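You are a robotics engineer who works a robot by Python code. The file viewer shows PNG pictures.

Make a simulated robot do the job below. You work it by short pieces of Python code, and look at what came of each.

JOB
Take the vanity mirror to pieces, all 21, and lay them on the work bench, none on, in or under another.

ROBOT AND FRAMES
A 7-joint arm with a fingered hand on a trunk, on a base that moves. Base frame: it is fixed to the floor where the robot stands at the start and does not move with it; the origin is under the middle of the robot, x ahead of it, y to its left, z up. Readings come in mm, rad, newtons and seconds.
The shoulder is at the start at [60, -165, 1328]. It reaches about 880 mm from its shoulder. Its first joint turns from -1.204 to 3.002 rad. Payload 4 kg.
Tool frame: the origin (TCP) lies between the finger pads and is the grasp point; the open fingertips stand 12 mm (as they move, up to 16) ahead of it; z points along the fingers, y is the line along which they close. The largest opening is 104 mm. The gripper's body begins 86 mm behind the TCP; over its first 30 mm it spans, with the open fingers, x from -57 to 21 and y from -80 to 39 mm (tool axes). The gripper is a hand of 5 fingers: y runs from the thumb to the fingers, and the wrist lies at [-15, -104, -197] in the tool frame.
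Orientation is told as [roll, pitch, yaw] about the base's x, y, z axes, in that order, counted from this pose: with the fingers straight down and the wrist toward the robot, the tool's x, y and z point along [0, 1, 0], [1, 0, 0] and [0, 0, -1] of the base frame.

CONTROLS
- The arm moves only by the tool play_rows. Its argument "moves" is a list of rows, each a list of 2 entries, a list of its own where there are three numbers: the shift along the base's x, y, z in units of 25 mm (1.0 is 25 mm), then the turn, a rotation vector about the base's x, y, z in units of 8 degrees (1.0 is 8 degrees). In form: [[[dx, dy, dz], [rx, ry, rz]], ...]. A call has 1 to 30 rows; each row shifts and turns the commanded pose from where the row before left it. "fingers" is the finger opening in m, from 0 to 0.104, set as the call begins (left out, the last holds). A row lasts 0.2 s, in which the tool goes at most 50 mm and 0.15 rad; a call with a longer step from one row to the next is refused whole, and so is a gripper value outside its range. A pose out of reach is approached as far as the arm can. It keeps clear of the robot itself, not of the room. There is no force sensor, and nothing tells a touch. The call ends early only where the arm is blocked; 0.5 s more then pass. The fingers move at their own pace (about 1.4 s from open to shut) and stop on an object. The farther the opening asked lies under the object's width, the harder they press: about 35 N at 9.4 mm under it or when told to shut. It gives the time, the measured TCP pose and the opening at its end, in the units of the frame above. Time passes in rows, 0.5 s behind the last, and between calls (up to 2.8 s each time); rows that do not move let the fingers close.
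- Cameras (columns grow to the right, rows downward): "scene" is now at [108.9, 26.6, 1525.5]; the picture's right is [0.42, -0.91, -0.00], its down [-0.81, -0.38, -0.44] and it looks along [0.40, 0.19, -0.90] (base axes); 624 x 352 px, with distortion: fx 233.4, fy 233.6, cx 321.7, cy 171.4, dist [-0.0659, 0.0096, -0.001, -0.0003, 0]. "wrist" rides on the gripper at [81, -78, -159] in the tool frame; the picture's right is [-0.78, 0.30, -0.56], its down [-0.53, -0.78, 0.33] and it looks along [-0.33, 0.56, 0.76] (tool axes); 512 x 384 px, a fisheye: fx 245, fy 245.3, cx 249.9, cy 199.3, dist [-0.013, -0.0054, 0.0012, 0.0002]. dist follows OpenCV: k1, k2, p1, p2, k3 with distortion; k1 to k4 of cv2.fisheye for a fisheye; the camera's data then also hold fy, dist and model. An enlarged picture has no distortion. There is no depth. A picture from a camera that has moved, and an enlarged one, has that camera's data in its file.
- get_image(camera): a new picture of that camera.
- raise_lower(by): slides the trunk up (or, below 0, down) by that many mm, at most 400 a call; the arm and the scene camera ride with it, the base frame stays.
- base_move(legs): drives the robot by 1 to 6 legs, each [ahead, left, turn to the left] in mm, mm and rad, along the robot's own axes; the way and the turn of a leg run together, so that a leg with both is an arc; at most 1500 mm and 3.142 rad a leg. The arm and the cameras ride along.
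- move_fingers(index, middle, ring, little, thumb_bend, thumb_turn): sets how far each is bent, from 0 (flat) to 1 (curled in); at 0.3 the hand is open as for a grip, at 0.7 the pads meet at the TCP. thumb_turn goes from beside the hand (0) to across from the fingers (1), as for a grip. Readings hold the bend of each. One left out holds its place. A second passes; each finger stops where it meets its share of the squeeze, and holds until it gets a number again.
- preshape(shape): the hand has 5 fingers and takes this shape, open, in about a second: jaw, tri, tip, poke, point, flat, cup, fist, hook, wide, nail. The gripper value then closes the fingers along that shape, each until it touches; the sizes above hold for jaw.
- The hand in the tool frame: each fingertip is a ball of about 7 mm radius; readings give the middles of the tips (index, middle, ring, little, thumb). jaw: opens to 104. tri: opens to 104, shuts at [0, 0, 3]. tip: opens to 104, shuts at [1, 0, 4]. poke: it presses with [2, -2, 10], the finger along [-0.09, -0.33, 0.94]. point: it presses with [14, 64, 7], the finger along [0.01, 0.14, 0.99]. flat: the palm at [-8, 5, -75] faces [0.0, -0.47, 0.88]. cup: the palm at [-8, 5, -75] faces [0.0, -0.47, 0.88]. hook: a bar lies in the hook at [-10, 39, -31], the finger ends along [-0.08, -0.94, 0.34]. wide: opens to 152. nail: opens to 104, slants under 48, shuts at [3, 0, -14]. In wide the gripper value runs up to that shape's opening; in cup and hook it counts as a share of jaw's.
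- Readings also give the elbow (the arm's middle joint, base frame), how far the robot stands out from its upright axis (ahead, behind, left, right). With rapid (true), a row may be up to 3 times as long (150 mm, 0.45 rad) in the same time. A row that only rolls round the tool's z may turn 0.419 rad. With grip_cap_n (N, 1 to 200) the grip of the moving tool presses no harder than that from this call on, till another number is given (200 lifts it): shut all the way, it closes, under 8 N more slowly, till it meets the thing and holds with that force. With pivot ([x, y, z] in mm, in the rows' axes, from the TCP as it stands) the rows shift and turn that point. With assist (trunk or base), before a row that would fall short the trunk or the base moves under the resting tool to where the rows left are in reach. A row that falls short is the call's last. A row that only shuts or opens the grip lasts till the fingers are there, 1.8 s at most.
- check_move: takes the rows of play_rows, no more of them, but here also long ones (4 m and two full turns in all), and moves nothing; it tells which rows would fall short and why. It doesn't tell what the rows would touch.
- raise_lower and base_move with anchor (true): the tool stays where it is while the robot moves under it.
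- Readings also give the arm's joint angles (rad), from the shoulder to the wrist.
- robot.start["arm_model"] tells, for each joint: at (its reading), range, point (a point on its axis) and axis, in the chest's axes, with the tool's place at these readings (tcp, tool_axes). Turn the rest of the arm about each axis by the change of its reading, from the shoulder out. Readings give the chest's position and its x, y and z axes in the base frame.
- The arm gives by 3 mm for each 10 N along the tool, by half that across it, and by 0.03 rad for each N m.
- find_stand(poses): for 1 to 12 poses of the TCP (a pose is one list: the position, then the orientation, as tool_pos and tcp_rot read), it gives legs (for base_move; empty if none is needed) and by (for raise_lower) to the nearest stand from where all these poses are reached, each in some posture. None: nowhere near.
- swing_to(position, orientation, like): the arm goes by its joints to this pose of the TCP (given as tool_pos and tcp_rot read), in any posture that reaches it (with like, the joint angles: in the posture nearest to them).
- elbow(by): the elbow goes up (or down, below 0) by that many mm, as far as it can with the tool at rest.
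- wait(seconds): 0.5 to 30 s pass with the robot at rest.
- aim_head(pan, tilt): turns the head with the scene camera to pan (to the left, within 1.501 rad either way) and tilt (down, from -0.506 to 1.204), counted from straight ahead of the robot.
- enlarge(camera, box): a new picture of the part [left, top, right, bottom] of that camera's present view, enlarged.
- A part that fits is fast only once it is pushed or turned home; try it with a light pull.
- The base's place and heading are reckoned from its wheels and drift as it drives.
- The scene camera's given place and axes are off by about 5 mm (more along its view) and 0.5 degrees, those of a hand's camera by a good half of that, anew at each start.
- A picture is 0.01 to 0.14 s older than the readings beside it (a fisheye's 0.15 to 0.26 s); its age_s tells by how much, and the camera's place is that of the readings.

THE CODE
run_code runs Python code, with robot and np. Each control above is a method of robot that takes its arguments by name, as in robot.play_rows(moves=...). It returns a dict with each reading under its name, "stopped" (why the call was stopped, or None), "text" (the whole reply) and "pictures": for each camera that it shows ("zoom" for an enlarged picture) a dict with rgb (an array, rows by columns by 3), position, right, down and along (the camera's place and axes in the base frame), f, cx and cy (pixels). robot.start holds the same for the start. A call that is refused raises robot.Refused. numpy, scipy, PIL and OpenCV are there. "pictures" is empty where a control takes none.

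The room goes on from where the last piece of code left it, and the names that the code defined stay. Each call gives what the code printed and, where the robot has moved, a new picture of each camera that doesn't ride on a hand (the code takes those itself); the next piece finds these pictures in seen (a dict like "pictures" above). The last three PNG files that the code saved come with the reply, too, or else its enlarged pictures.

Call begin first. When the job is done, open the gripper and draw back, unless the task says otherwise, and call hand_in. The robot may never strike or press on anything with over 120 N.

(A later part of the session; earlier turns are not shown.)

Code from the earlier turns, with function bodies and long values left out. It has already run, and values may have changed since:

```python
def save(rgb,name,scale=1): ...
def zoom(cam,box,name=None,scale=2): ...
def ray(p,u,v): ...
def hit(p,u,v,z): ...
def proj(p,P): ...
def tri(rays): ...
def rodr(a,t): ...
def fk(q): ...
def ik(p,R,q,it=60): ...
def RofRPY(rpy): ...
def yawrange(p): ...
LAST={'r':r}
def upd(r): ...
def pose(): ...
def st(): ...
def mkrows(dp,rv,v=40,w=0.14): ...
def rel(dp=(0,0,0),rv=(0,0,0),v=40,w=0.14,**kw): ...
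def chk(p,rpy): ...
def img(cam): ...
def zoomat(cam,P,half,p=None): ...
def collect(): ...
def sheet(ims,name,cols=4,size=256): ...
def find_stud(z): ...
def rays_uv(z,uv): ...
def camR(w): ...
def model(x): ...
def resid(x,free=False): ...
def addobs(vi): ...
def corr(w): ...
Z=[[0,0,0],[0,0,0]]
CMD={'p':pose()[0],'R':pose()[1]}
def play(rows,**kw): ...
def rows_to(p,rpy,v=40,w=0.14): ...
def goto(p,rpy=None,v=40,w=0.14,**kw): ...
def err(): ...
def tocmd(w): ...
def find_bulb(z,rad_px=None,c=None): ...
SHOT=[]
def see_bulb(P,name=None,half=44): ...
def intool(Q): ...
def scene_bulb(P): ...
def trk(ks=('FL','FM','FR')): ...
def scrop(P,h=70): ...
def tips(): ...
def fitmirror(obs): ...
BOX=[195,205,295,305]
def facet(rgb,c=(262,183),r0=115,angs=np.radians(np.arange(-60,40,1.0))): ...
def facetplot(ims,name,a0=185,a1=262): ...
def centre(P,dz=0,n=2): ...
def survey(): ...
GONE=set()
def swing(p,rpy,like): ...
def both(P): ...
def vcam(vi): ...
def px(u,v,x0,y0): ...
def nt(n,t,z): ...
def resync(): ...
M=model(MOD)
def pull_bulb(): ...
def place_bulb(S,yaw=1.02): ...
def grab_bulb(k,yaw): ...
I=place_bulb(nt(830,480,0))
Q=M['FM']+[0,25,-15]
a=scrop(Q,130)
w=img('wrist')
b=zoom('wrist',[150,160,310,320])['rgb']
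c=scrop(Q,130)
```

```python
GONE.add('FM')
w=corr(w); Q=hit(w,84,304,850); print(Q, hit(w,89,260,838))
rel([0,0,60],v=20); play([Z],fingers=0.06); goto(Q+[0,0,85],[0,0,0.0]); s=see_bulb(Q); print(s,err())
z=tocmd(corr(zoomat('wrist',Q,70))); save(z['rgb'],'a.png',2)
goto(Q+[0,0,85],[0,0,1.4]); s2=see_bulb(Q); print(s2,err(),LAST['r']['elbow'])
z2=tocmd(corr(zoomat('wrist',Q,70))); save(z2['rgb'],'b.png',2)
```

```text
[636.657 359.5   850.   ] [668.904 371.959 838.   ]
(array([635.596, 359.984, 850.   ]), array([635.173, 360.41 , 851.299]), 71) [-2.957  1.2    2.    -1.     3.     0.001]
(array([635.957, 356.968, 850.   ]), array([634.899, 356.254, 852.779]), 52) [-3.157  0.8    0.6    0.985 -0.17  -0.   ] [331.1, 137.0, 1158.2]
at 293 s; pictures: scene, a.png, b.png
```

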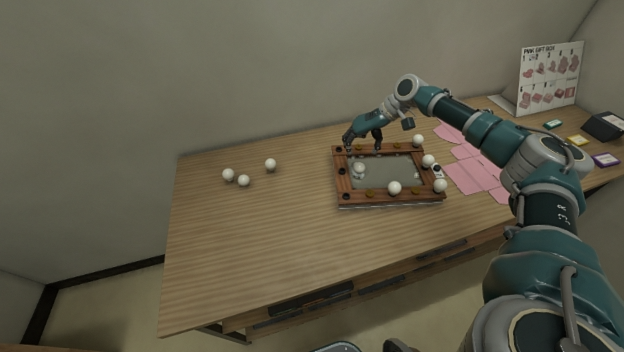

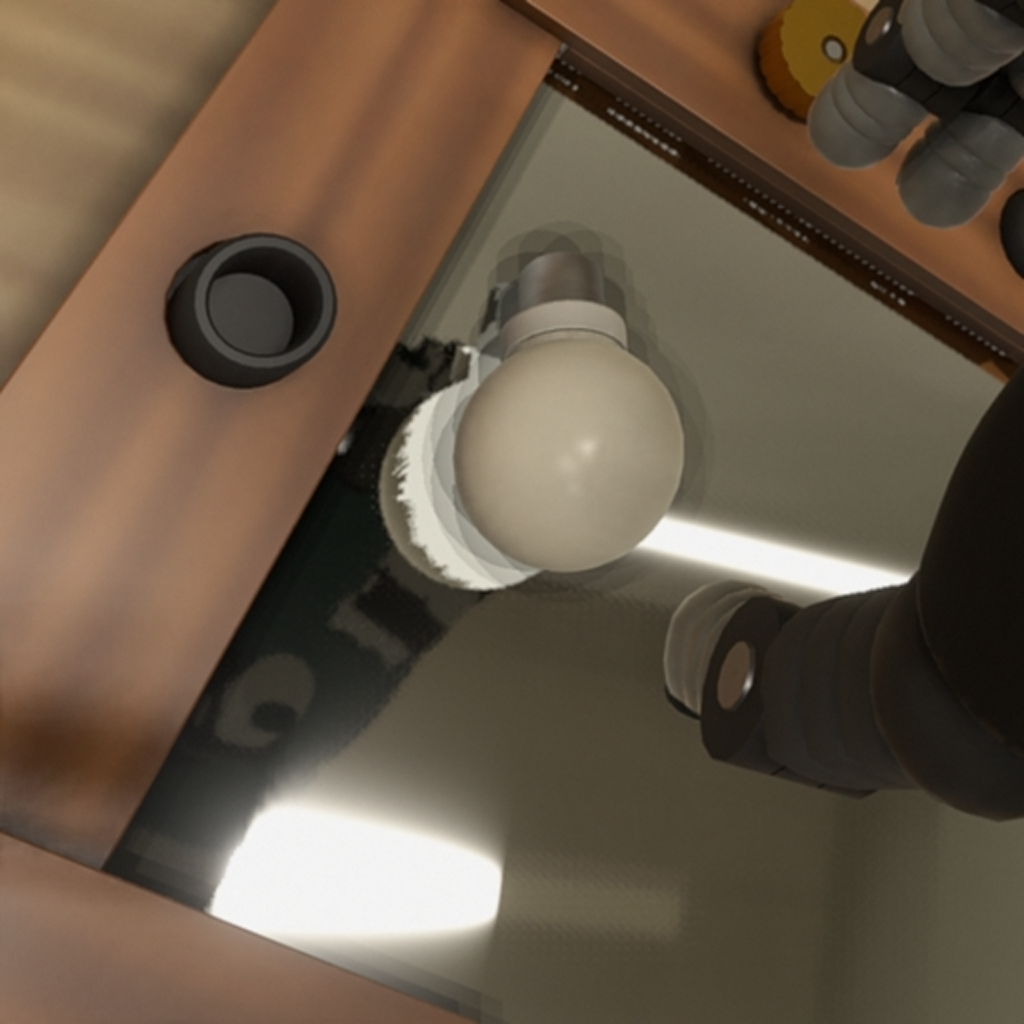

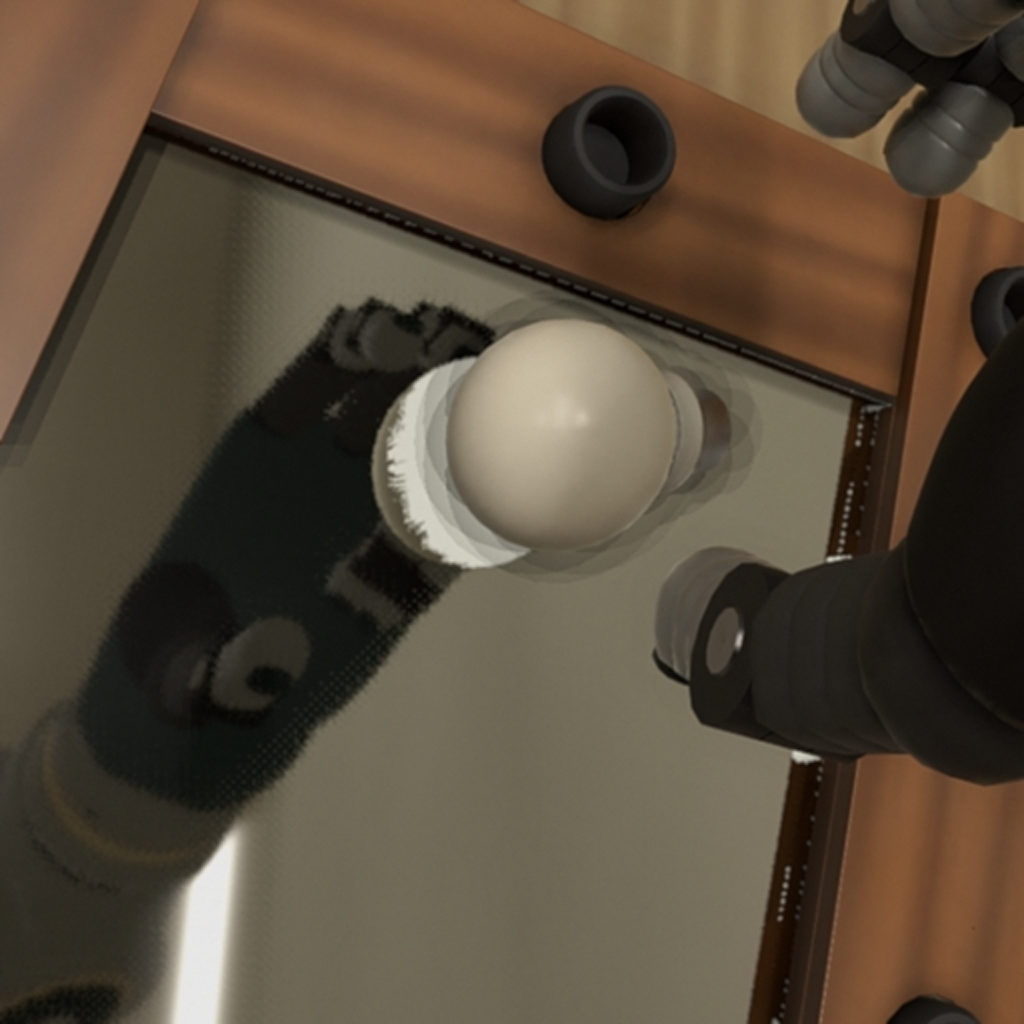

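```python
def h2(u,v): return ((u+0.5)/2-0.5,(v+0.5)/2-0.5)
print('corner',tri([ray(z,*h2(563,42)),ray(z2,*h2(893,403))]),'socket',tri([ray(z,*h2(265,300)),ray(z2,*h2(625,138))]),'bulb',tri([ray(z,*h2(569,452)),ray(z2,*h2(563,434))]))
Q=np.array([635.3,358.5,852.])
for y in(-0.9,2.2): print(chk(Q+[0,0,2],[0,0,y]).split('\n')[0])
goto(Q+[0,0,45],[0,0,2.2],fingers=0.054); s=see_bulb(Q); print(s,err(),LAST['r']['elbow'],LAST['r']['joint angles'])
sheet(SHOT[-1:],'a.png',1,700)
```

```text
corner (array([717.362, 391.142, 829.58 ]), [0.1, 0.1]) socket (array([635.035, 417.2  , 845.392]), [0.2, 0.2]) bulb (array([637.783, 358.297, 844.887]), [0.5, 0.5])
every row is in reach
every row is in reach
(array([636.108, 353.629, 852.   ]), array([636.362, 355.041, 849.333]), 111) [-1.5    1.4    3.2    4.782 -1.461  2.994] [390.9, 238.2, 1143.9] [1.292, 0.693, -1.337, 0.693, 1.986, -1.702, -1.981]
at 294 s; pictures: scene, a.png
```

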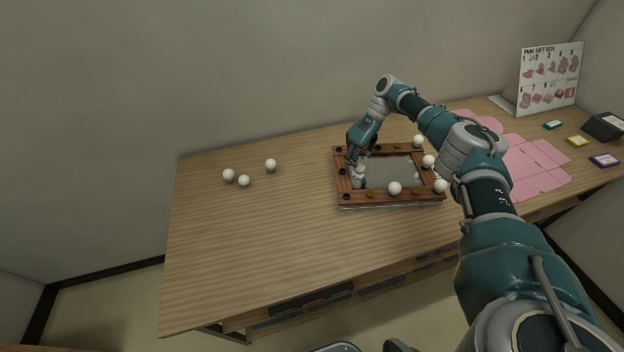

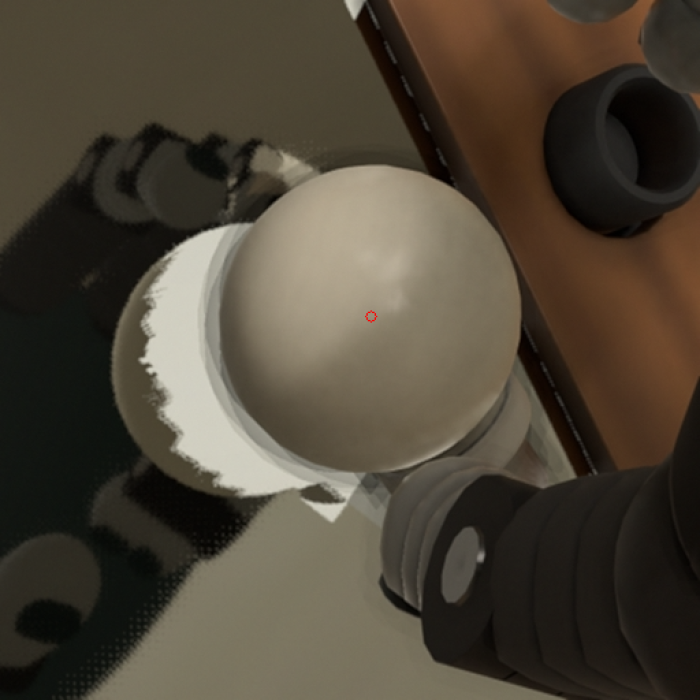

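```python
Q=np.array([636.4,355.0,849.5]); goto(Q+[0,0,12],v=10); s=see_bulb(Q); print(s,intool(s[1]),err())
goto(Q+[0,0,1.5],v=5); s=see_bulb(Q); print(s,intool(s[1]),err()); a=SHOT[-1]
play([Z]*8,fingers=0.0,grip_cap_n=7); print(tips(),err()); b=zoom('wrist',BOX)['rgb']
rel([0,0,16],v=4); print(tips(),err()); c=zoom('wrist',BOX)['rgb']
sheet([a,b,c],'a.png',3,450)
```

```text
(array([635.881, 355.522, 849.5  ]), array([635.514, 353.369, 852.719]), 97) [ 1.676 -0.798  8.781] [-1.3    1.9    0.2    4.78  -1.466  0.994]
(array([635.191, 358.337, 849.5  ]), array([634.782, 355.949, 852.843]), 55) [ 0.749  1.719 -1.843] [-0.6    1.9   -0.1    4.78  -1.466  0.994]
(32.9, [9.1, 23.6, 4.3], [-9.1, 24.4, 4.6], [-0.7, -25.9, 3.5]) [-0.7    2.3   -0.2    3.602  0.15   0.997]
(33.3, [9.2, 22.0, 4.5], [-9.1, 24.4, 4.6], [1.0, -26.2, 3.0]) [-1.6    0.7    2.1    3.164 -2.644  0.998]
at 301 s; pictures: scene, a.png
```

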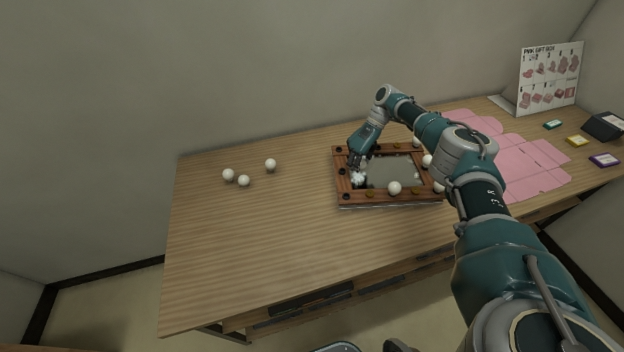

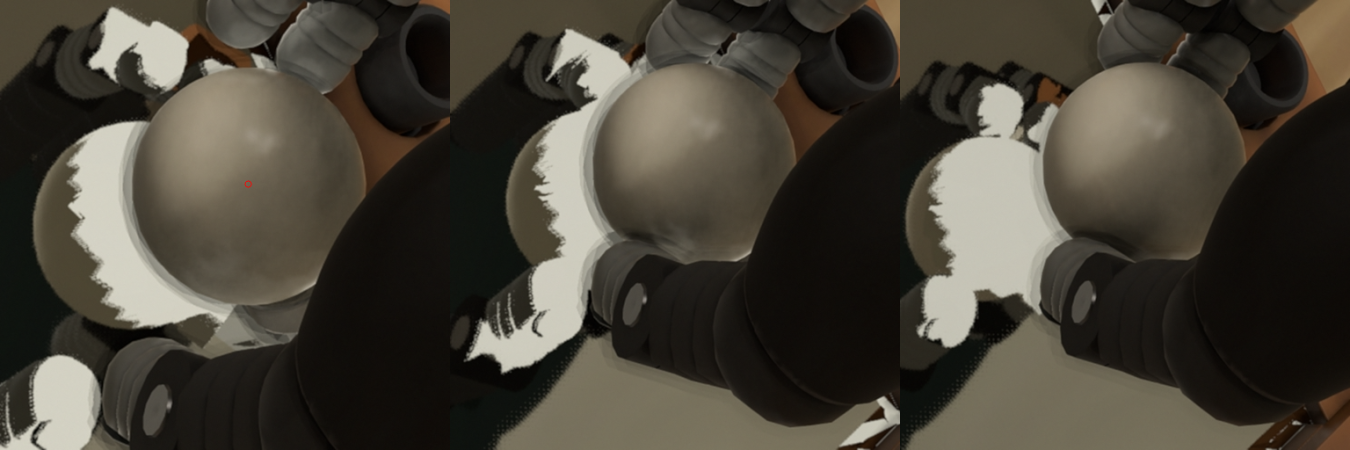

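```python
rel([0,0,70],v=20); S=nt(830,400,0); goto(S+[0,0,940],[0,0,0.95],v=30); print(tips(),err())
E=[err()]; goto(S+[0,0,845],None,v=25); E.append(err()); goto(S+[0,0,826],None,v=8); E.append(err()); b=np.mean(E,0)[2]
for i in range(7):
    rel([0,0,-1.5]); e=err(); print(CMD['p'][2],e)
    if e[2]-b>2.0: break
I=[zoom('wrist',BOX)['rgb'],scrop(S+[0,0,820],90)]; sheet(I,'a.png',2,450)
```

```text
(0.0, [9.0, 2.8, 5.1], [-10.5, 1.9, 2.7], [-0.2, -5.1, 2.6]) [-1.415 -0.207 -1.4   -2.092  3.953  0.996]
824.5000000000001 [-2.615  0.693  1.2   -2.906  4.534  0.995]
at 309 s; pictures: scene, a.png
```

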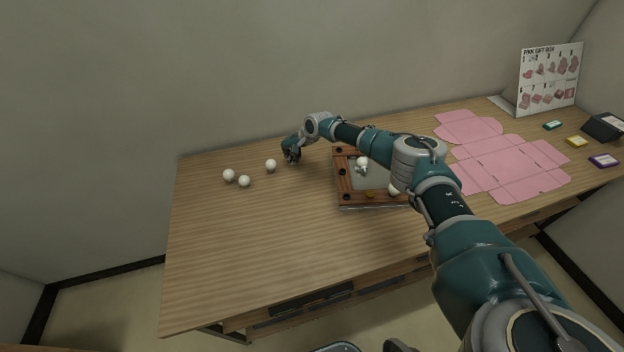

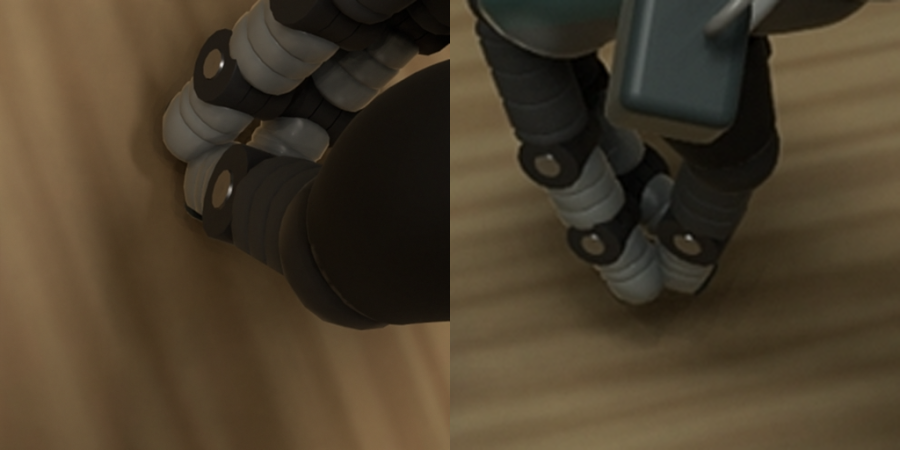

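```python
rel([0,0,115],v=25,fingers=0.056); s=img('scene'); Q=hit(s,363,161,852); print(Q)
goto(Q+[0,0,90],[0,0,0.2]); s=see_bulb(Q); print(s,err())
z=tocmd(corr(zoomat('wrist',Q,90))); save(z['rgb'],'a.png',2); save(scrop(Q,130),'b.png',1.5)
```

```text
[666.572 344.53  852.   ]
(array([664.357, 346.602, 852.   ]), array([664.395, 346.576, 851.897]), 112) [-0.572  0.17   0.6    0.964  5.298  0.995]
at 313 s; pictures: scene, a.png, b.png
```

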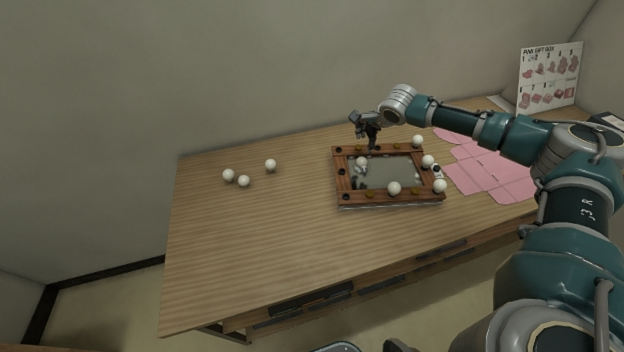

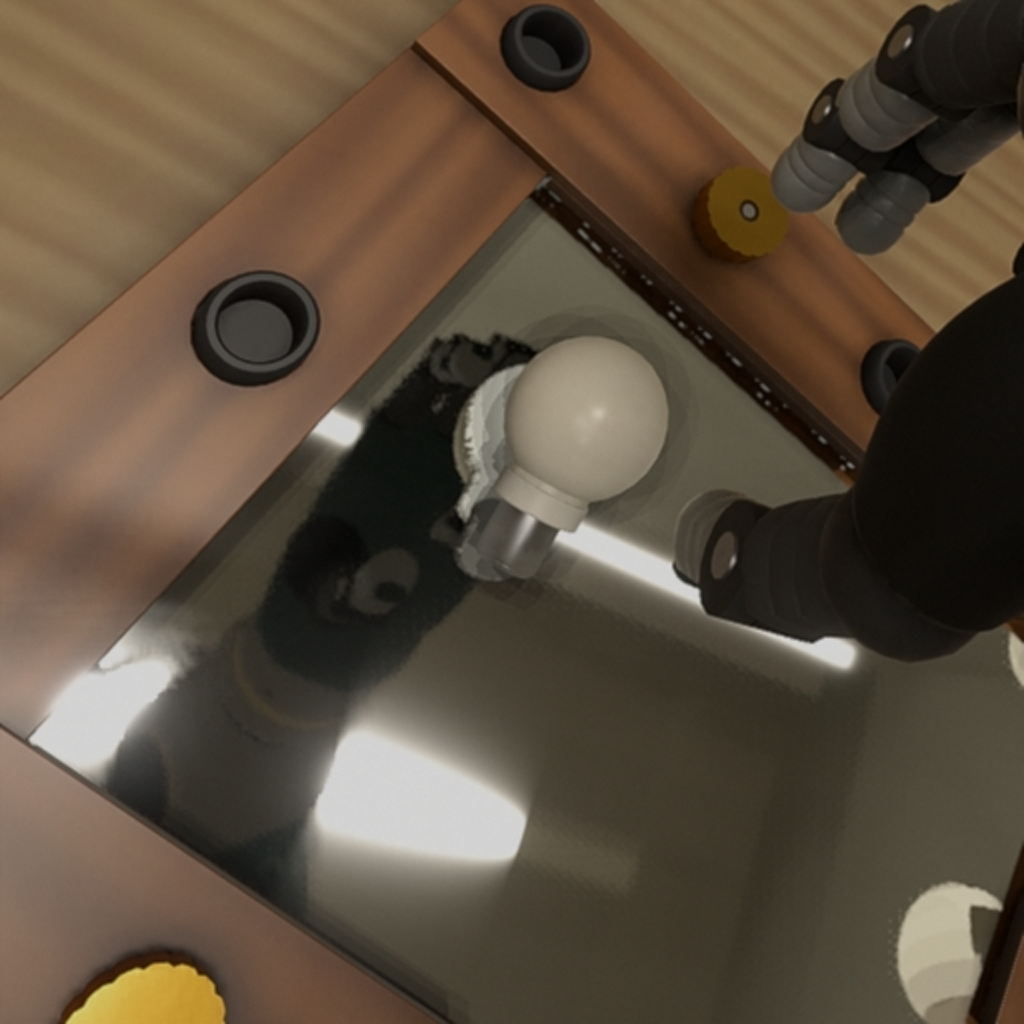

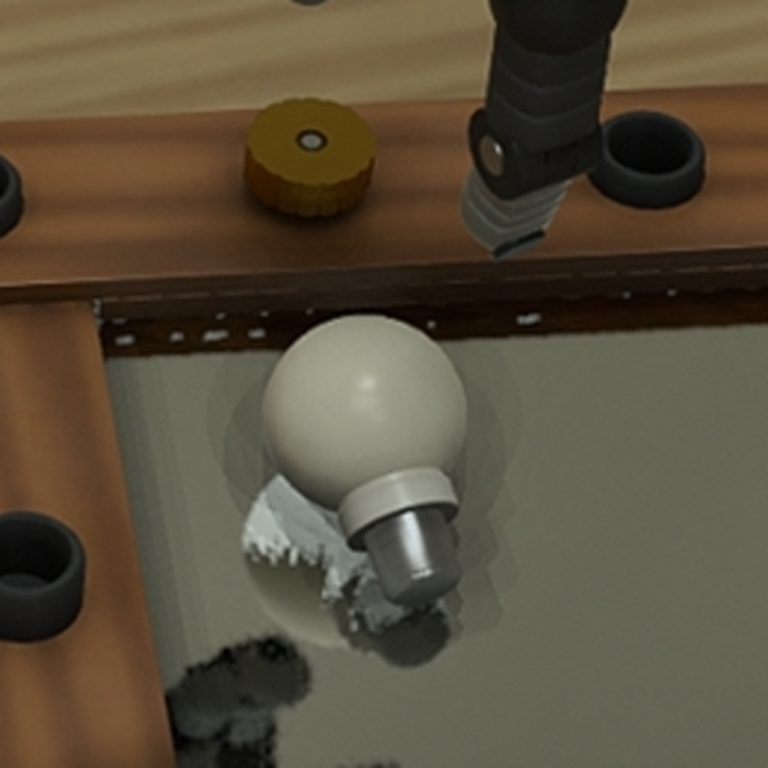

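```python
Q=np.array([664.4,346.6,852.]); print(hit(z,*h2(507,556),842))
yaw=1.6
print(chk(Q+[0,0,2],[0,0,yaw]).split('\n')[0])
goto(Q+[0,0,45],[0,0,yaw],fingers=0.054); s=see_bulb(Q); print(s,err())
Q[:2]=s[0][:2]; goto(Q+[0,0,10],v=10); s=see_bulb(Q); print(s,intool(s[1]),err())
Q[:2]=(s[0][:2]+s[1][:2])/2
goto(Q+[0,0,0],v=5); s=see_bulb(Q); print(s,intool(s[1]),err()); I=[zoom('wrist',BOX)['rgb']]
play([Z]*6,fingers=0.030,grip_cap_n=16); print(tips(),err()); I.append(zoom('wrist',BOX)['rgb'])
rel([0,0,5],v=2.5); print(tips(),err()); I.append(zoom('wrist',BOX)['rgb'])
for i in range(3):
    upd(robot.wait(seconds=3)); print(tips()); I.append(zoom('wrist',BOX)['rgb'])
sheet(I,'a.png',3,450)
```

```text
[630.383 340.546 842.   ]
every row is in reach
(array([664.937, 344.416, 852.   ]), array([664.994, 344.473, 851.855]), 65) [-2.9    0.4   -0.3   -1.029  0.97  -0.001]
(array([662.57, 343.23, 852.  ]), array([662.265, 342.912, 852.661]), 39) [ 2.715 -1.425  9.339] [-0.437  1.184 -0.1   -2.027  0.943 -2.001]
(array([664.57 , 339.724, 852.   ]), array([652.312, 327.777, 876.413]), 30) [ 10.548 -14.993 -24.413] [-2.418 -0.371 -0.4   -1.999 -0.056 -2.   ]
(33.7, [9.0, 22.8, 3.2], [-8.3, 25.0, 4.1], [-0.5, -23.3, 2.6]) [-2.418 -0.471 -0.3   -1.999 -0.056 -2.   ]
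(33.0, [9.0, 22.8, 3.2], [-8.3, 25.0, 4.1], [-0.6, -24.2, 3.1]) [-2.018  0.429 -0.3   -1.999 -0.056 -2.   ]
(33.3, [9.0, 21.9, 3.6], [-8.3, 25.5, 3.5], [-0.6, -24.2, 3.1])
(33.1, [8.1, 21.6, 3.9], [-8.7, 25.4, 3.7], [-0.6, -24.2, 3.1])
(32.9, [8.7, 21.8, 4.3], [-8.7, 25.4, 3.7], [-0.6, -24.2, 3.1])
at 330 s; pictures: scene, a.png
```

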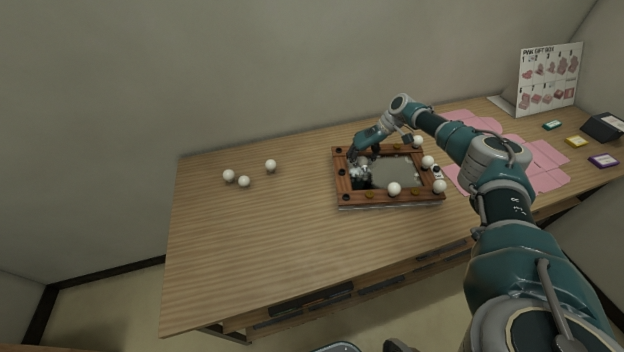

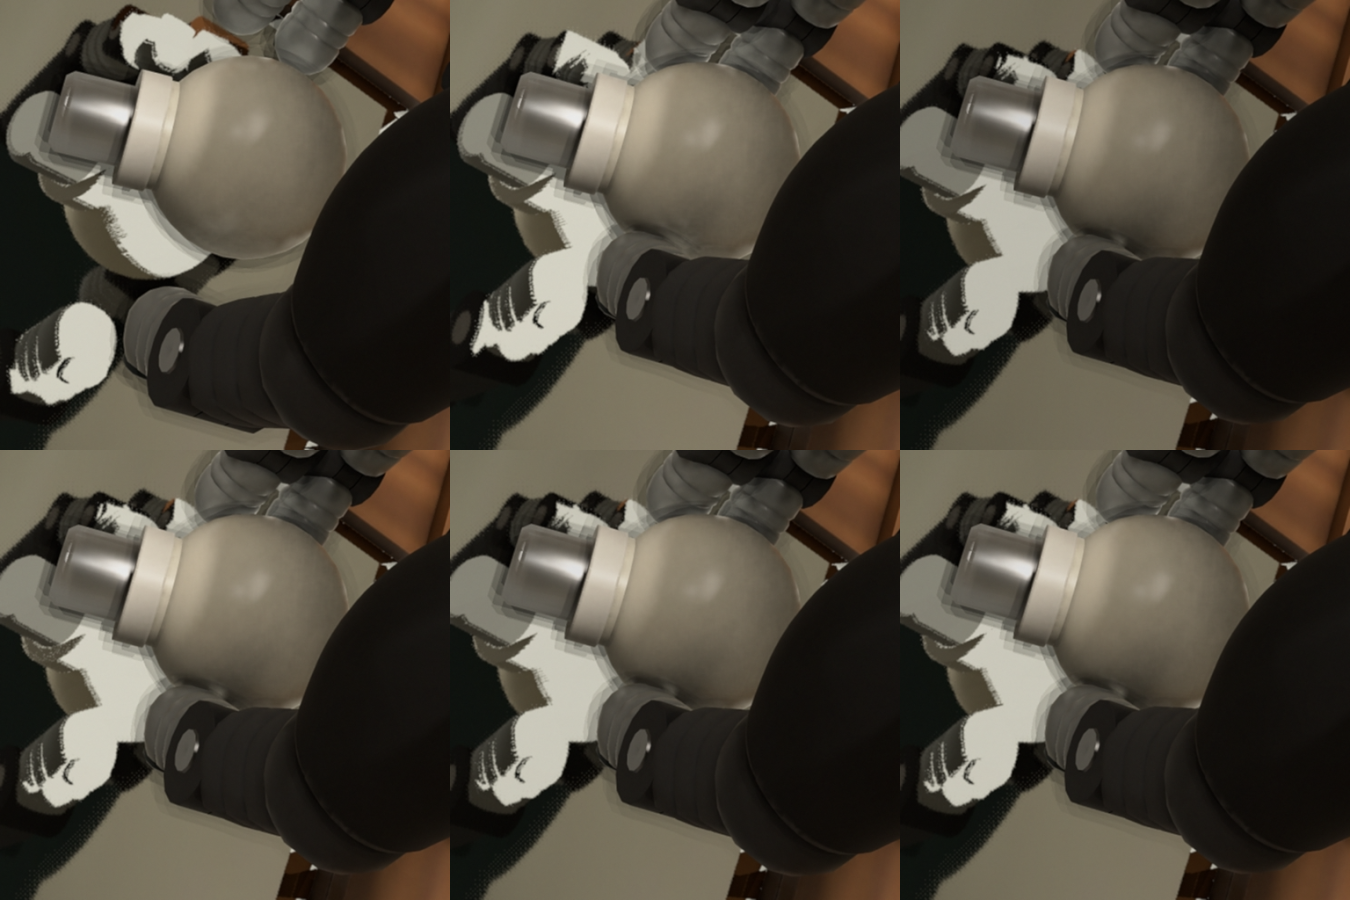

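```python
rel([0,0,-4.5],v=2.5); play([Z]*3,fingers=0.048); rel(CMD['R']@np.array([-3.5,0,0])); I=[zoom('wrist',BOX)['rgb']]; print(err())
play([Z]*6,fingers=0.030); print(tips(),err()); I.append(zoom('wrist',BOX)['rgb'])
rel([0,0,5],v=2.5); print(tips(),err()); I.append(zoom('wrist',BOX)['rgb'])
for i in range(3):
    rel([3*(-1)**i,0,0]); upd(robot.wait(seconds=1.5)); print(tips()); I.append(zoom('wrist',BOX)['rgb'])
sheet(I,'a.png',3,400)
```

```text
[-1.016  0.527  1.2   -2.026  0.945 -4.001]
(32.0, [9.5, 22.6, 4.4], [-9.5, 23.8, 4.4], [-0.1, -25.5, 2.9]) [-1.216  0.327  1.3   -1.999 -0.056 -2.   ]
(32.4, [9.5, 22.6, 4.4], [-9.2, 23.3, 4.2], [-0.1, -25.5, 2.9]) [-2.216 -0.673 -0.6   -1.999 -0.056 -2.   ]
(32.0, [9.5, 22.6, 4.4], [-9.2, 23.3, 4.2], [-0.1, -25.5, 2.9])
(32.9, [9.5, 22.6, 4.4], [-9.2, 23.3, 4.2], [-0.1, -25.5, 2.9])
(32.9, [9.5, 22.6, 4.4], [-9.2, 23.3, 4.2], [-0.1, -25.5, 2.9])
at 343 s; pictures: scene, a.png
```

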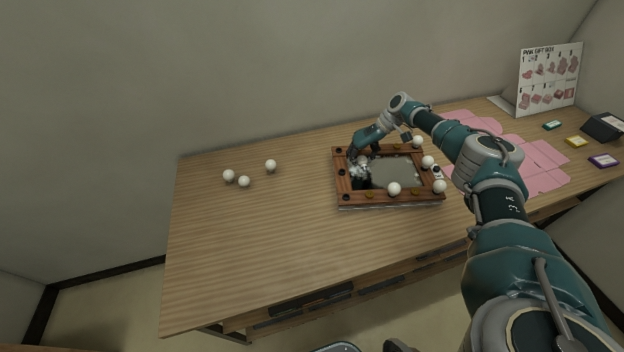

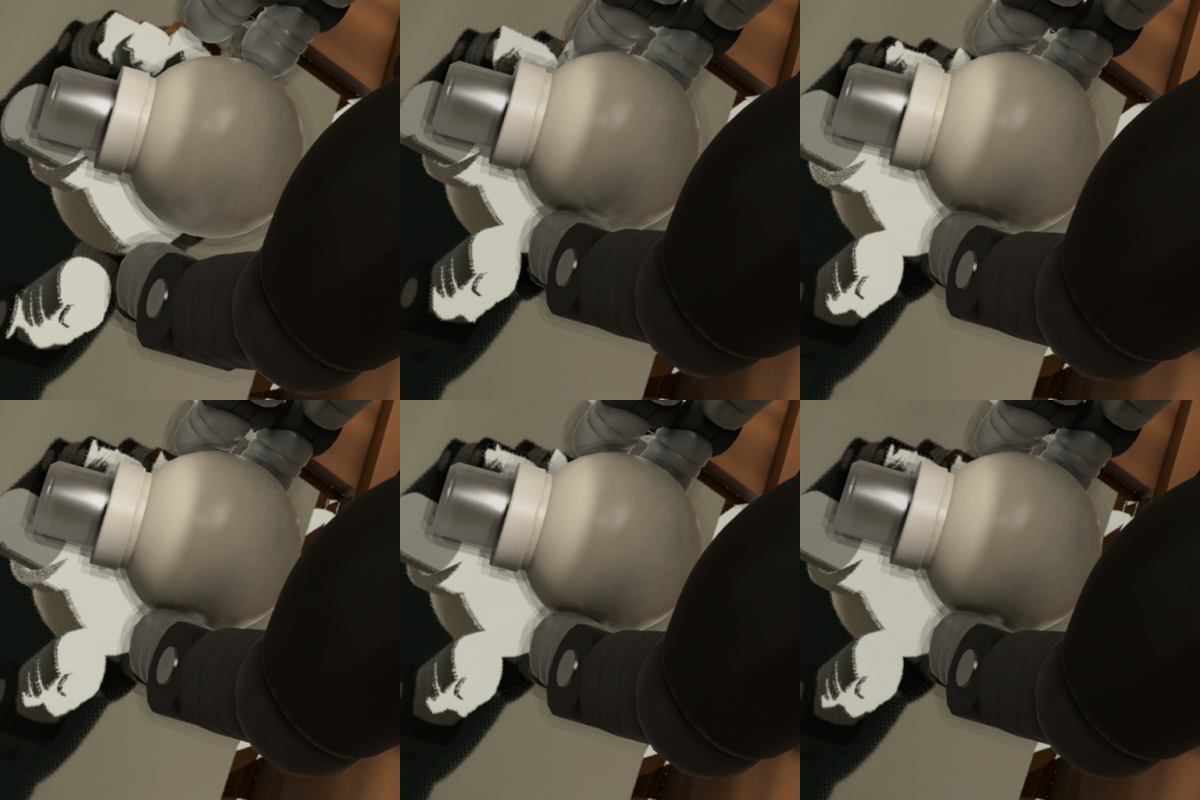

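```python
def held(lo=28):
    if tips()[0]<lo or abs(tips()[1][1]-tips()[2][1])>6: print(tips()); raise RuntimeError('grip doubtful')
goto([CMD['p'][0],CMD['p'][1],885],v=8); held(); goto([685,470,885],[0,0,1.2],v=16,w=0.08); held()
S=nt(830,398,0); goto(S+[0,0,862],[0,0,0.95],v=16,w=0.08); held(); print(tips())
E=[err()]; goto(S+[0,0,840],None,v=10); E.append(err()); goto(S+[0,0,826],None,v=6); E.append(err()); b=np.mean(E,0)[2]; print(b)
for i in range(7):
    rel([0,0,-1.5]); e=err(); print(CMD['p'][2],e)
    if e[2]-b>2.3: break
I=[zoom('wrist',BOX)['rgb'],scrop(S+[0,0,820],90)]; sheet(I,'a.png',2,450)
```

```text
(33.2, [8.2, 23.3, 3.8], [-9.2, 23.3, 4.2], [-0.2, -25.5, 3.1])
0.03333333333337881
824.4999999999999 [-2.181  2.338  1.2   -2.322 -3.257  3.   ]
822.9999999999999 [-1.681  2.438 -0.3   -2.322 -3.257  3.   ]
821.4999999999999 [-3.381  1.138  0.5   -2.322 -3.257  3.   ]
819.9999999999999 [-1.881  1.338  0.6   -2.322 -3.257  3.   ]
818.4999999999999 [-1.581  1.438  1.7    0.121 -4.999  2.994]
816.9999999999999 [-1.681  1.438  3.1    0.121 -4.999  2.994]
at 354 s; pictures: scene, a.png
```

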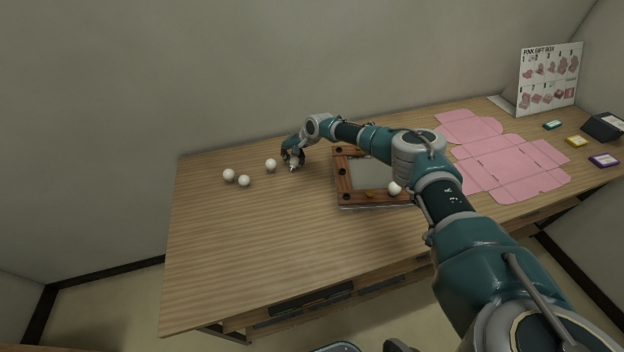

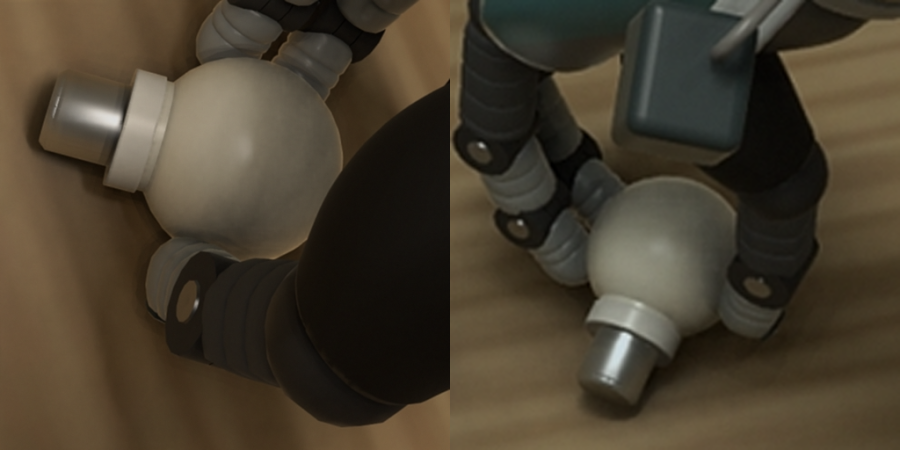

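```python
rel([0,0,2]); play([Z]*4,fingers=0.042); play([Z],fingers=0.064); rel([0,0,40],v=8); print(see_bulb(S+[0,0,822])); goto(S+[0,0,960],v=25)
def centre(P,n=4):
    for i in range(n+1):
        s=see_bulb(P)
        if s is None or s[2]<70: raise RuntimeError('bad sight %s'%(s,))
        d=intool(s[1]); print('  in tool',d,s[2])
        if np.hypot(d[0],d[1])<1.1 or i==n: break
        rel(CMD['R']@np.r_[d[:2]*0.8,0]); P=np.r_[CMD['p'][:2],P[2]]
    return P,d
def grab_bulb(k,yaw):
    P=M[k].copy(); goto(P+[0,0,80],[0,0,yaw],fingers=0.058); goto(P+[0,0,38]); s=see_bulb(P); print(k,'seen',s,P)
    assert s is not None and s[2]>90 and np.linalg.norm(s[1]-P)<10
    P[:2]=(s[0][:2]+s[1][:2])/2; goto(P+[0,0,-1],None,v=12); P,d=centre(P); print(P,err(),LAST['r']['elbow'])
    play([Z]*6,fingers=0.029,grip_cap_n=17); print(tips(),err()); return P
P=grab_bulb('NM',0.4); save(zoom('wrist',BOX)['rgb'],'a.png')
```

```text
(array([713.778, 577.739, 822.   ]), array([712.963, 577.62 , 823.443]), 147)
NM seen (array([530.795, 269.478, 877.583]), array([531.214, 269.311, 876.805]), 165) [527.69  269.877 877.583]
  in tool [-0.07  -1.663 -0.006] 120
  in tool [ 1.718 -2.076  0.531] 118
  in tool [-1.698  0.247 -0.081] 118
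  in tool [ 0.12   0.558 -0.094] 119
[528.447 268.269 877.583] [-3.547  3.131 -0.683 -5.339  7.516 -1.991] [198.5, 45.8, 1208.2]
(34.3, [8.6, 25.2, 3.6], [-9.0, 23.7, 3.6], [0.2, -23.4, 2.1]) [-2.447  2.031  1.017 -5.486  5.282 -0.989]
at 368 s; pictures: scene, a.png
```

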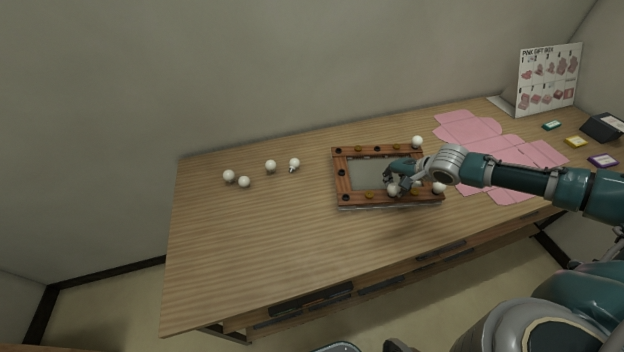

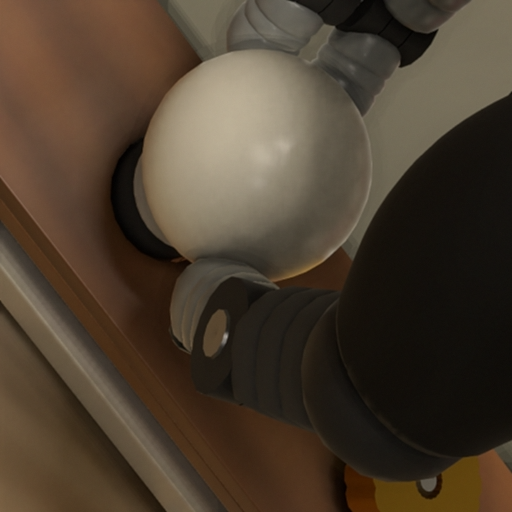

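```python
def pull_bulb(n=8):
    I=[zoom('wrist',BOX)['rgb']]
    for i in range(n):
        rel([0,0,1.5]); print(i,tips(),err()[:3]); I.append(zoom('wrist',BOX)['rgb'])
        if tips()[0]<28: break
    sheet(I,'a.png',3,350)
pull_bulb()
```

```text
0 (33.9, [8.6, 25.2, 3.6], [-9.0, 23.7, 3.6], [0.9, -22.9, 2.4]) [-2.247  1.931 -0.183]
1 (33.8, [9.2, 26.8, 4.2], [-9.1, 24.4, 4.3], [0.9, -22.9, 2.4]) [-2.747  1.831 -3.183]
2 (33.6, [9.4, 24.9, 4.3], [-9.1, 23.6, 2.3], [0.9, -22.9, 2.4]) [-2.547  1.431  0.917]
3 (33.6, [9.4, 24.9, 4.3], [-9.1, 23.6, 2.3], [0.9, -22.9, 2.4]) [-2.447  2.731  1.217]
4 (33.6, [9.4, 24.9, 4.3], [-9.1, 23.6, 2.3], [0.9, -22.9, 2.4]) [-2.747  2.031  0.017]
5 (33.6, [9.4, 24.9, 4.3], [-9.1, 23.6, 2.3], [0.9, -22.9, 2.4]) [-2.047  2.231  1.917]
6 (33.6, [9.4, 24.9, 4.3], [-9.1, 23.6, 2.3], [0.9, -22.9, 2.4]) [-3.847  3.031  0.817]
7 (33.6, [9.4, 24.9, 4.3], [-9.1, 23.6, 2.3], [0.9, -22.9, 2.4]) [-4.647  2.531  0.517]
at 373 s; pictures: scene, a.png
```

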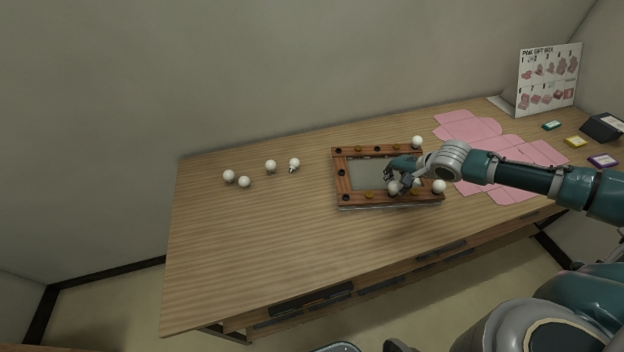

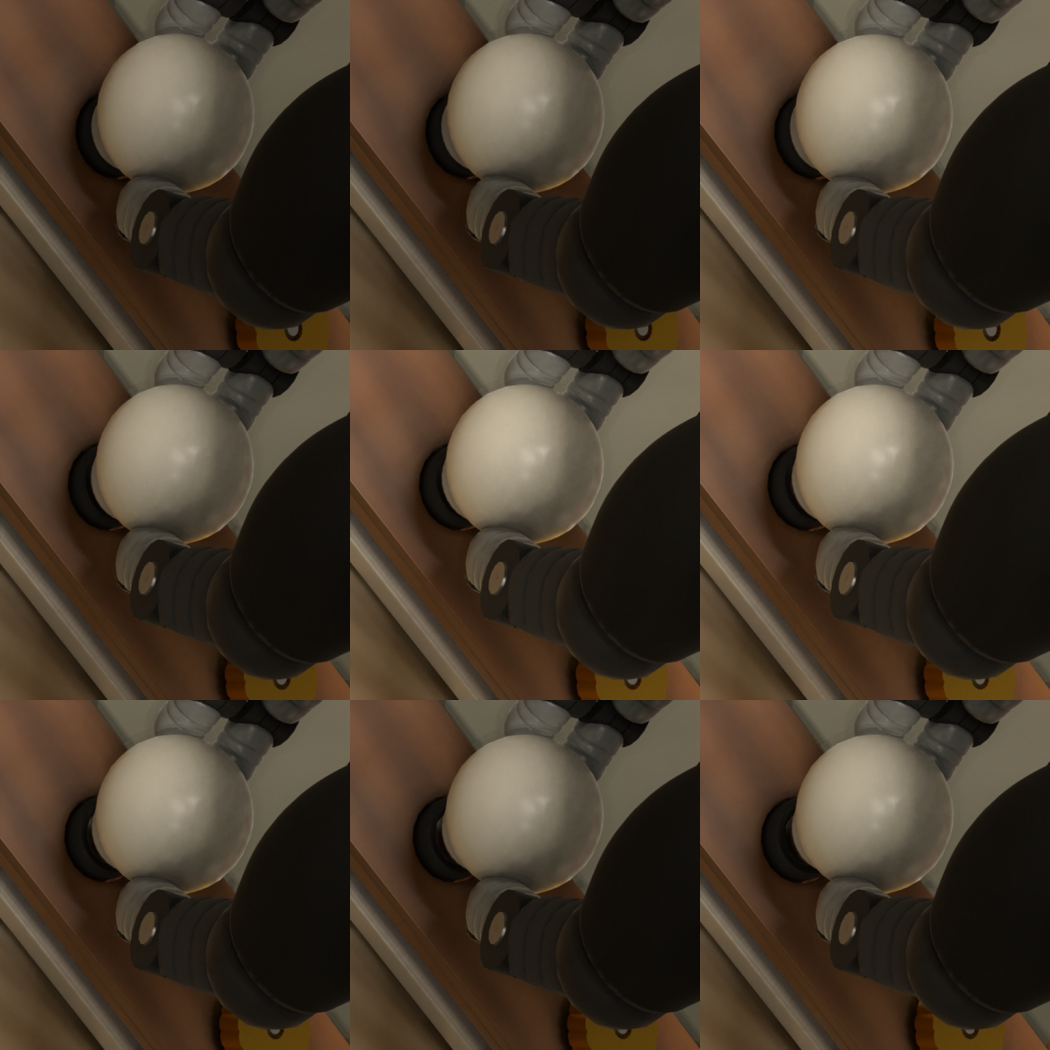

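```python
def place_bulb(S,yaw=1.02):
    rel([0,0,8],v=4); held(); goto([CMD['p'][0],CMD['p'][1],915],v=10); held()
    mid=(CMD['p']+S+[0,0,915])/2; goto(mid,[0,0,0.7],v=25,w=0.1); held(); goto(S+[0,0,915],[0,0,yaw],v=25,w=0.1); held(); print(tips(),LAST['r']['elbow'])
    E=[err()]; goto(S+[0,0,860],None,v=14); E.append(err()); goto(S+[0,0,843],None,v=8); E.append(err()); b=np.mean(E,0)[2]
    for i in range(10):
        rel([0,0,-1.5]); e=err()
        if e[2]-b>2.3 and CMD['p'][2]<838.5: break
    print('touch',CMD['p'][2],e,b); I=[zoom('wrist',BOX)['rgb']]
    rel([0,0,2]); play([Z,Z],grip_cap_n=1.5); I.append(zoom('wrist',BOX)['rgb'])
    play([Z]*5,fingers=0.040); I.append(zoom('wrist',BOX)['rgb'])
    play([Z]*3,fingers=0.05); I.append(zoom('wrist',BOX)['rgb'])
    play([Z],fingers=0.066); I.append(zoom('wrist',BOX)['rgb'])
    rel([0,0,36],v=6); rel([0,0,24],v=12); s=see_bulb(S+[0,0,839.5]); print('placed',s); I.append(SHOT[-1]); goto(S+[0,0,950],v=20); return I
GONE.add('NM'); I=place_bulb(nt(800,706,0)); sheet(I,'a.png',3,300)
```

```text
(33.5, [8.8, 24.5, 3.7], [-8.3, 23.2, 3.2], [-1.4, -23.6, 1.8]) [386.5, 518.4, 1163.8]
touch 834.0000000000001 [-0.873  3.995  4.     0.988 -4.126  0.995] 0.4999999999999621
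placed (array([614.119, 874.828, 839.5  ]), array([611.457, 874.175, 844.679]), 180)
at 397 s; pictures: scene, a.png
```

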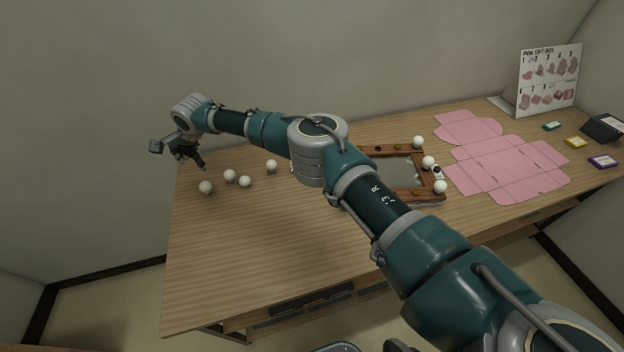

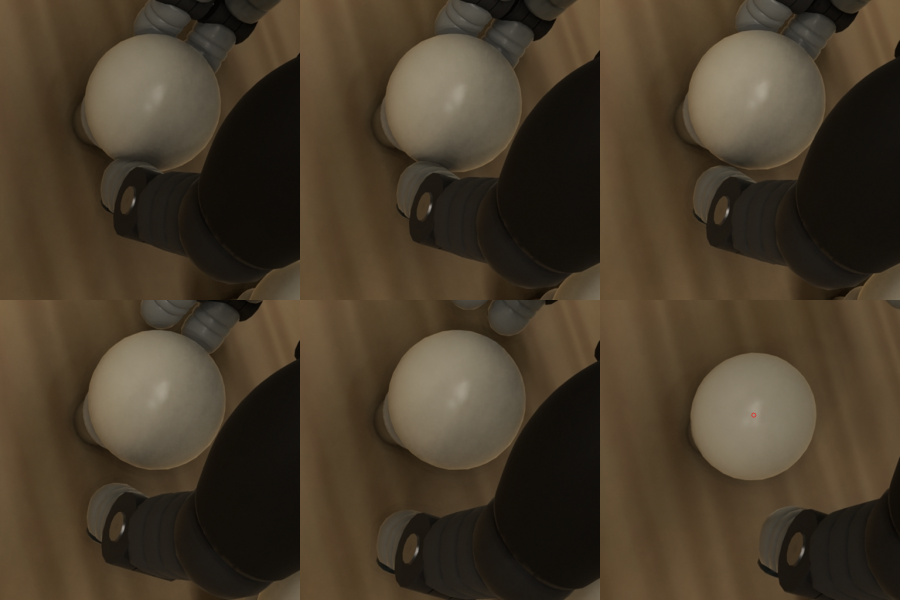

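```python
goto([560,400,960],[0,0,0.3]); P=grab_bulb('NR',-0.1); held(); assert abs(tips()[1][1]-tips()[2][1])<2.5; pull_bulb(6); st()
```

```text
NR seen (array([526.12 , 127.085, 877.583]), array([526.301, 126.861, 877.075]), 167) [525.525 126.365 877.583]
  in tool [-0.992  1.253  1.824] 104
  in tool [ 0.227 -0.721  0.188] 107
[527.129 126.083 877.583] [-2.929  2.417 -0.583  0.1    0.995  0.   ] [145.6, 34.4, 1213.6]
(33.2, [8.8, 23.1, 3.7], [-9.6, 24.3, 3.9], [-0.1, -24.2, 2.7]) [-3.029  2.717 -1.083 -1.793  2.188  2.002]
0 (32.8, [7.0, 24.3, 3.3], [-9.6, 24.3, 3.9], [-0.1, -24.2, 2.7]) [-3.129  2.517 -2.183]
1 (32.5, [7.0, 24.3, 3.3], [-9.6, 24.3, 3.9], [-0.1, -24.2, 2.7]) [-3.129  2.517 -3.383]
2 (32.4, [9.2, 23.3, 4.2], [-9.6, 24.3, 3.9], [-0.1, -24.2, 2.7]) [-1.629  3.917  0.717]
3 (33.0, [9.2, 23.3, 4.2], [-9.6, 24.3, 3.9], [-0.1, -24.2, 2.7]) [-3.029  3.917 -0.883]
4 (33.0, [9.2, 23.3, 4.2], [-9.6, 24.3, 3.9], [-0.1, -24.2, 2.7]) [-3.829  3.517 -0.083]
5 (33.2, [9.2, 23.3, 4.2], [-9.6, 24.3, 3.9], [-0.1, -24.2, 2.7]) [-2.329  4.817 -0.183]
t 409.7 pos [524.8, 130.9, 885.4] rot [-0.001, 0.001, -0.101] open 33.2 q [1.344, 1.702, -1.768, 1.852, 0.963, -0.639, 0.838] elb [143.2, 34.0, 1217.3] chest [-9.5, 509.5, 1214.4]
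at 410 s; pictures: scene, a.png
```

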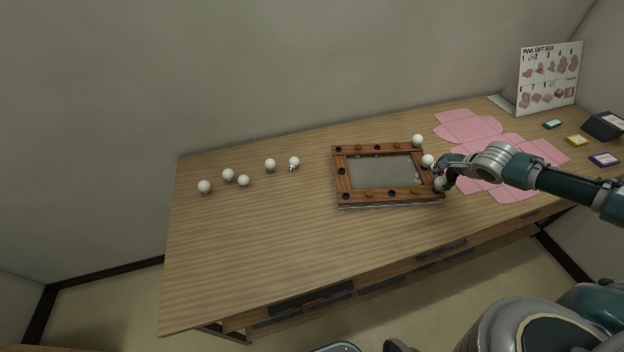

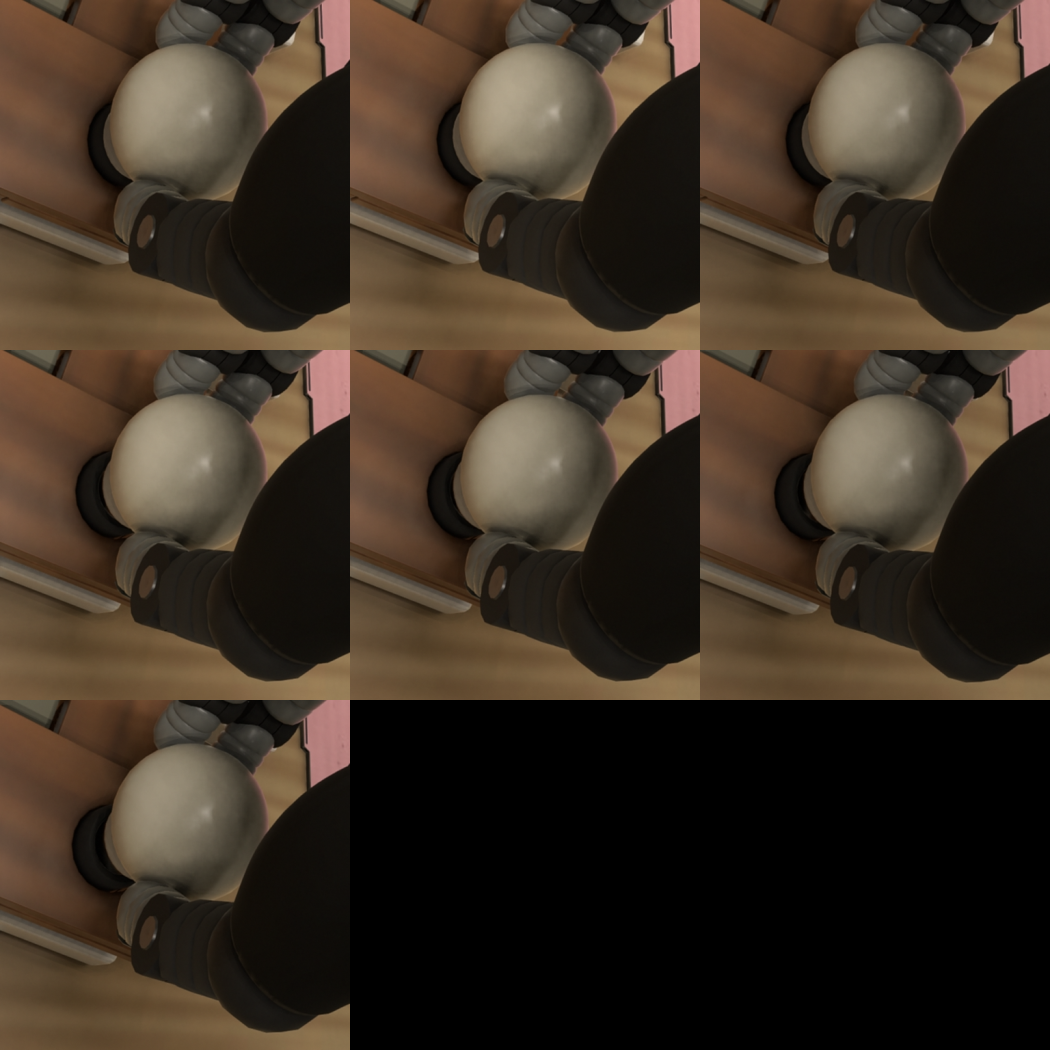

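```python
GONE.add('NR'); I=place_bulb(nt(730,645,0)); sheet(I,'b.png',3,300)
goto([600,400,960],[0,0,0.3]); P=grab_bulb('MR',-0.1); held(); assert abs(tips()[1][1]-tips()[2][1])<2.5; pull_bulb(6); st()
```

```text
(31.8, [8.6, 23.1, 3.4], [-8.6, 25.3, 4.2], [-2.0, -24.2, 4.0]) [419.4, 405.6, 1177.1]
touch 835.5000000000001 [-0.004  5.62   2.7   -0.197 -2.227 -2.001] -0.23333333333338638
placed (array([560.834, 796.675, 839.5  ]), array([559.115, 796.297, 842.853]), 180)
MR seen (array([630.431, 122.57 , 877.583]), array([630.711, 122.223, 876.808]), 148) [629.5   124.796 877.583]
  in tool [-0.115  0.811  1.59 ] 107
[630.571 122.396 877.583] [-0.571  5.704  0.017 -5.167  8.562 -0.976] [232.8, 62.6, 1193.9]
(33.1, [9.1, 24.6, 3.6], [-8.9, 22.6, 3.7], [-0.4, -24.0, 3.0]) [-0.171  5.704 -0.083 -5.267  7.567 -0.979]
0 (32.0, [9.1, 24.6, 3.6], [-8.6, 24.3, 3.9], [-0.4, -24.0, 3.0]) [-0.571  5.704 -0.983]
1 (33.2, [9.1, 24.6, 3.6], [-8.7, 23.7, 3.7], [-0.4, -24.0, 3.0]) [-1.271  6.804 -2.383]
2 (33.4, [9.1, 24.6, 3.6], [-9.0, 24.2, 4.5], [-0.4, -24.0, 3.0]) [0.129 3.804 0.017]
3 (33.0, [9.1, 24.6, 3.6], [-9.0, 24.2, 4.5], [-0.4, -24.0, 3.0]) [-1.671  4.704 -0.483]
4 (33.0, [9.1, 24.6, 3.6], [-9.0, 24.2, 4.5], [-0.4, -24.0, 3.0]) [-0.571  2.904 -1.383]
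5 (33.0, [9.1, 24.6, 3.6], [-9.0, 24.2, 4.5], [-0.4, -24.0, 3.0]) [-1.271  4.204  0.317]
t 445.5 pos [629.3, 126.6, 885.9] rot [-0.006, 0.007, -0.101] open 33.0 q [1.281, 1.426, -1.632, 1.475, 1.168, -0.658, 0.634] elb [228.2, 61.0, 1196.9] chest [-8.5, 511.6, 1217.0]
at 446 s; pictures: scene, b.png, a.png
```

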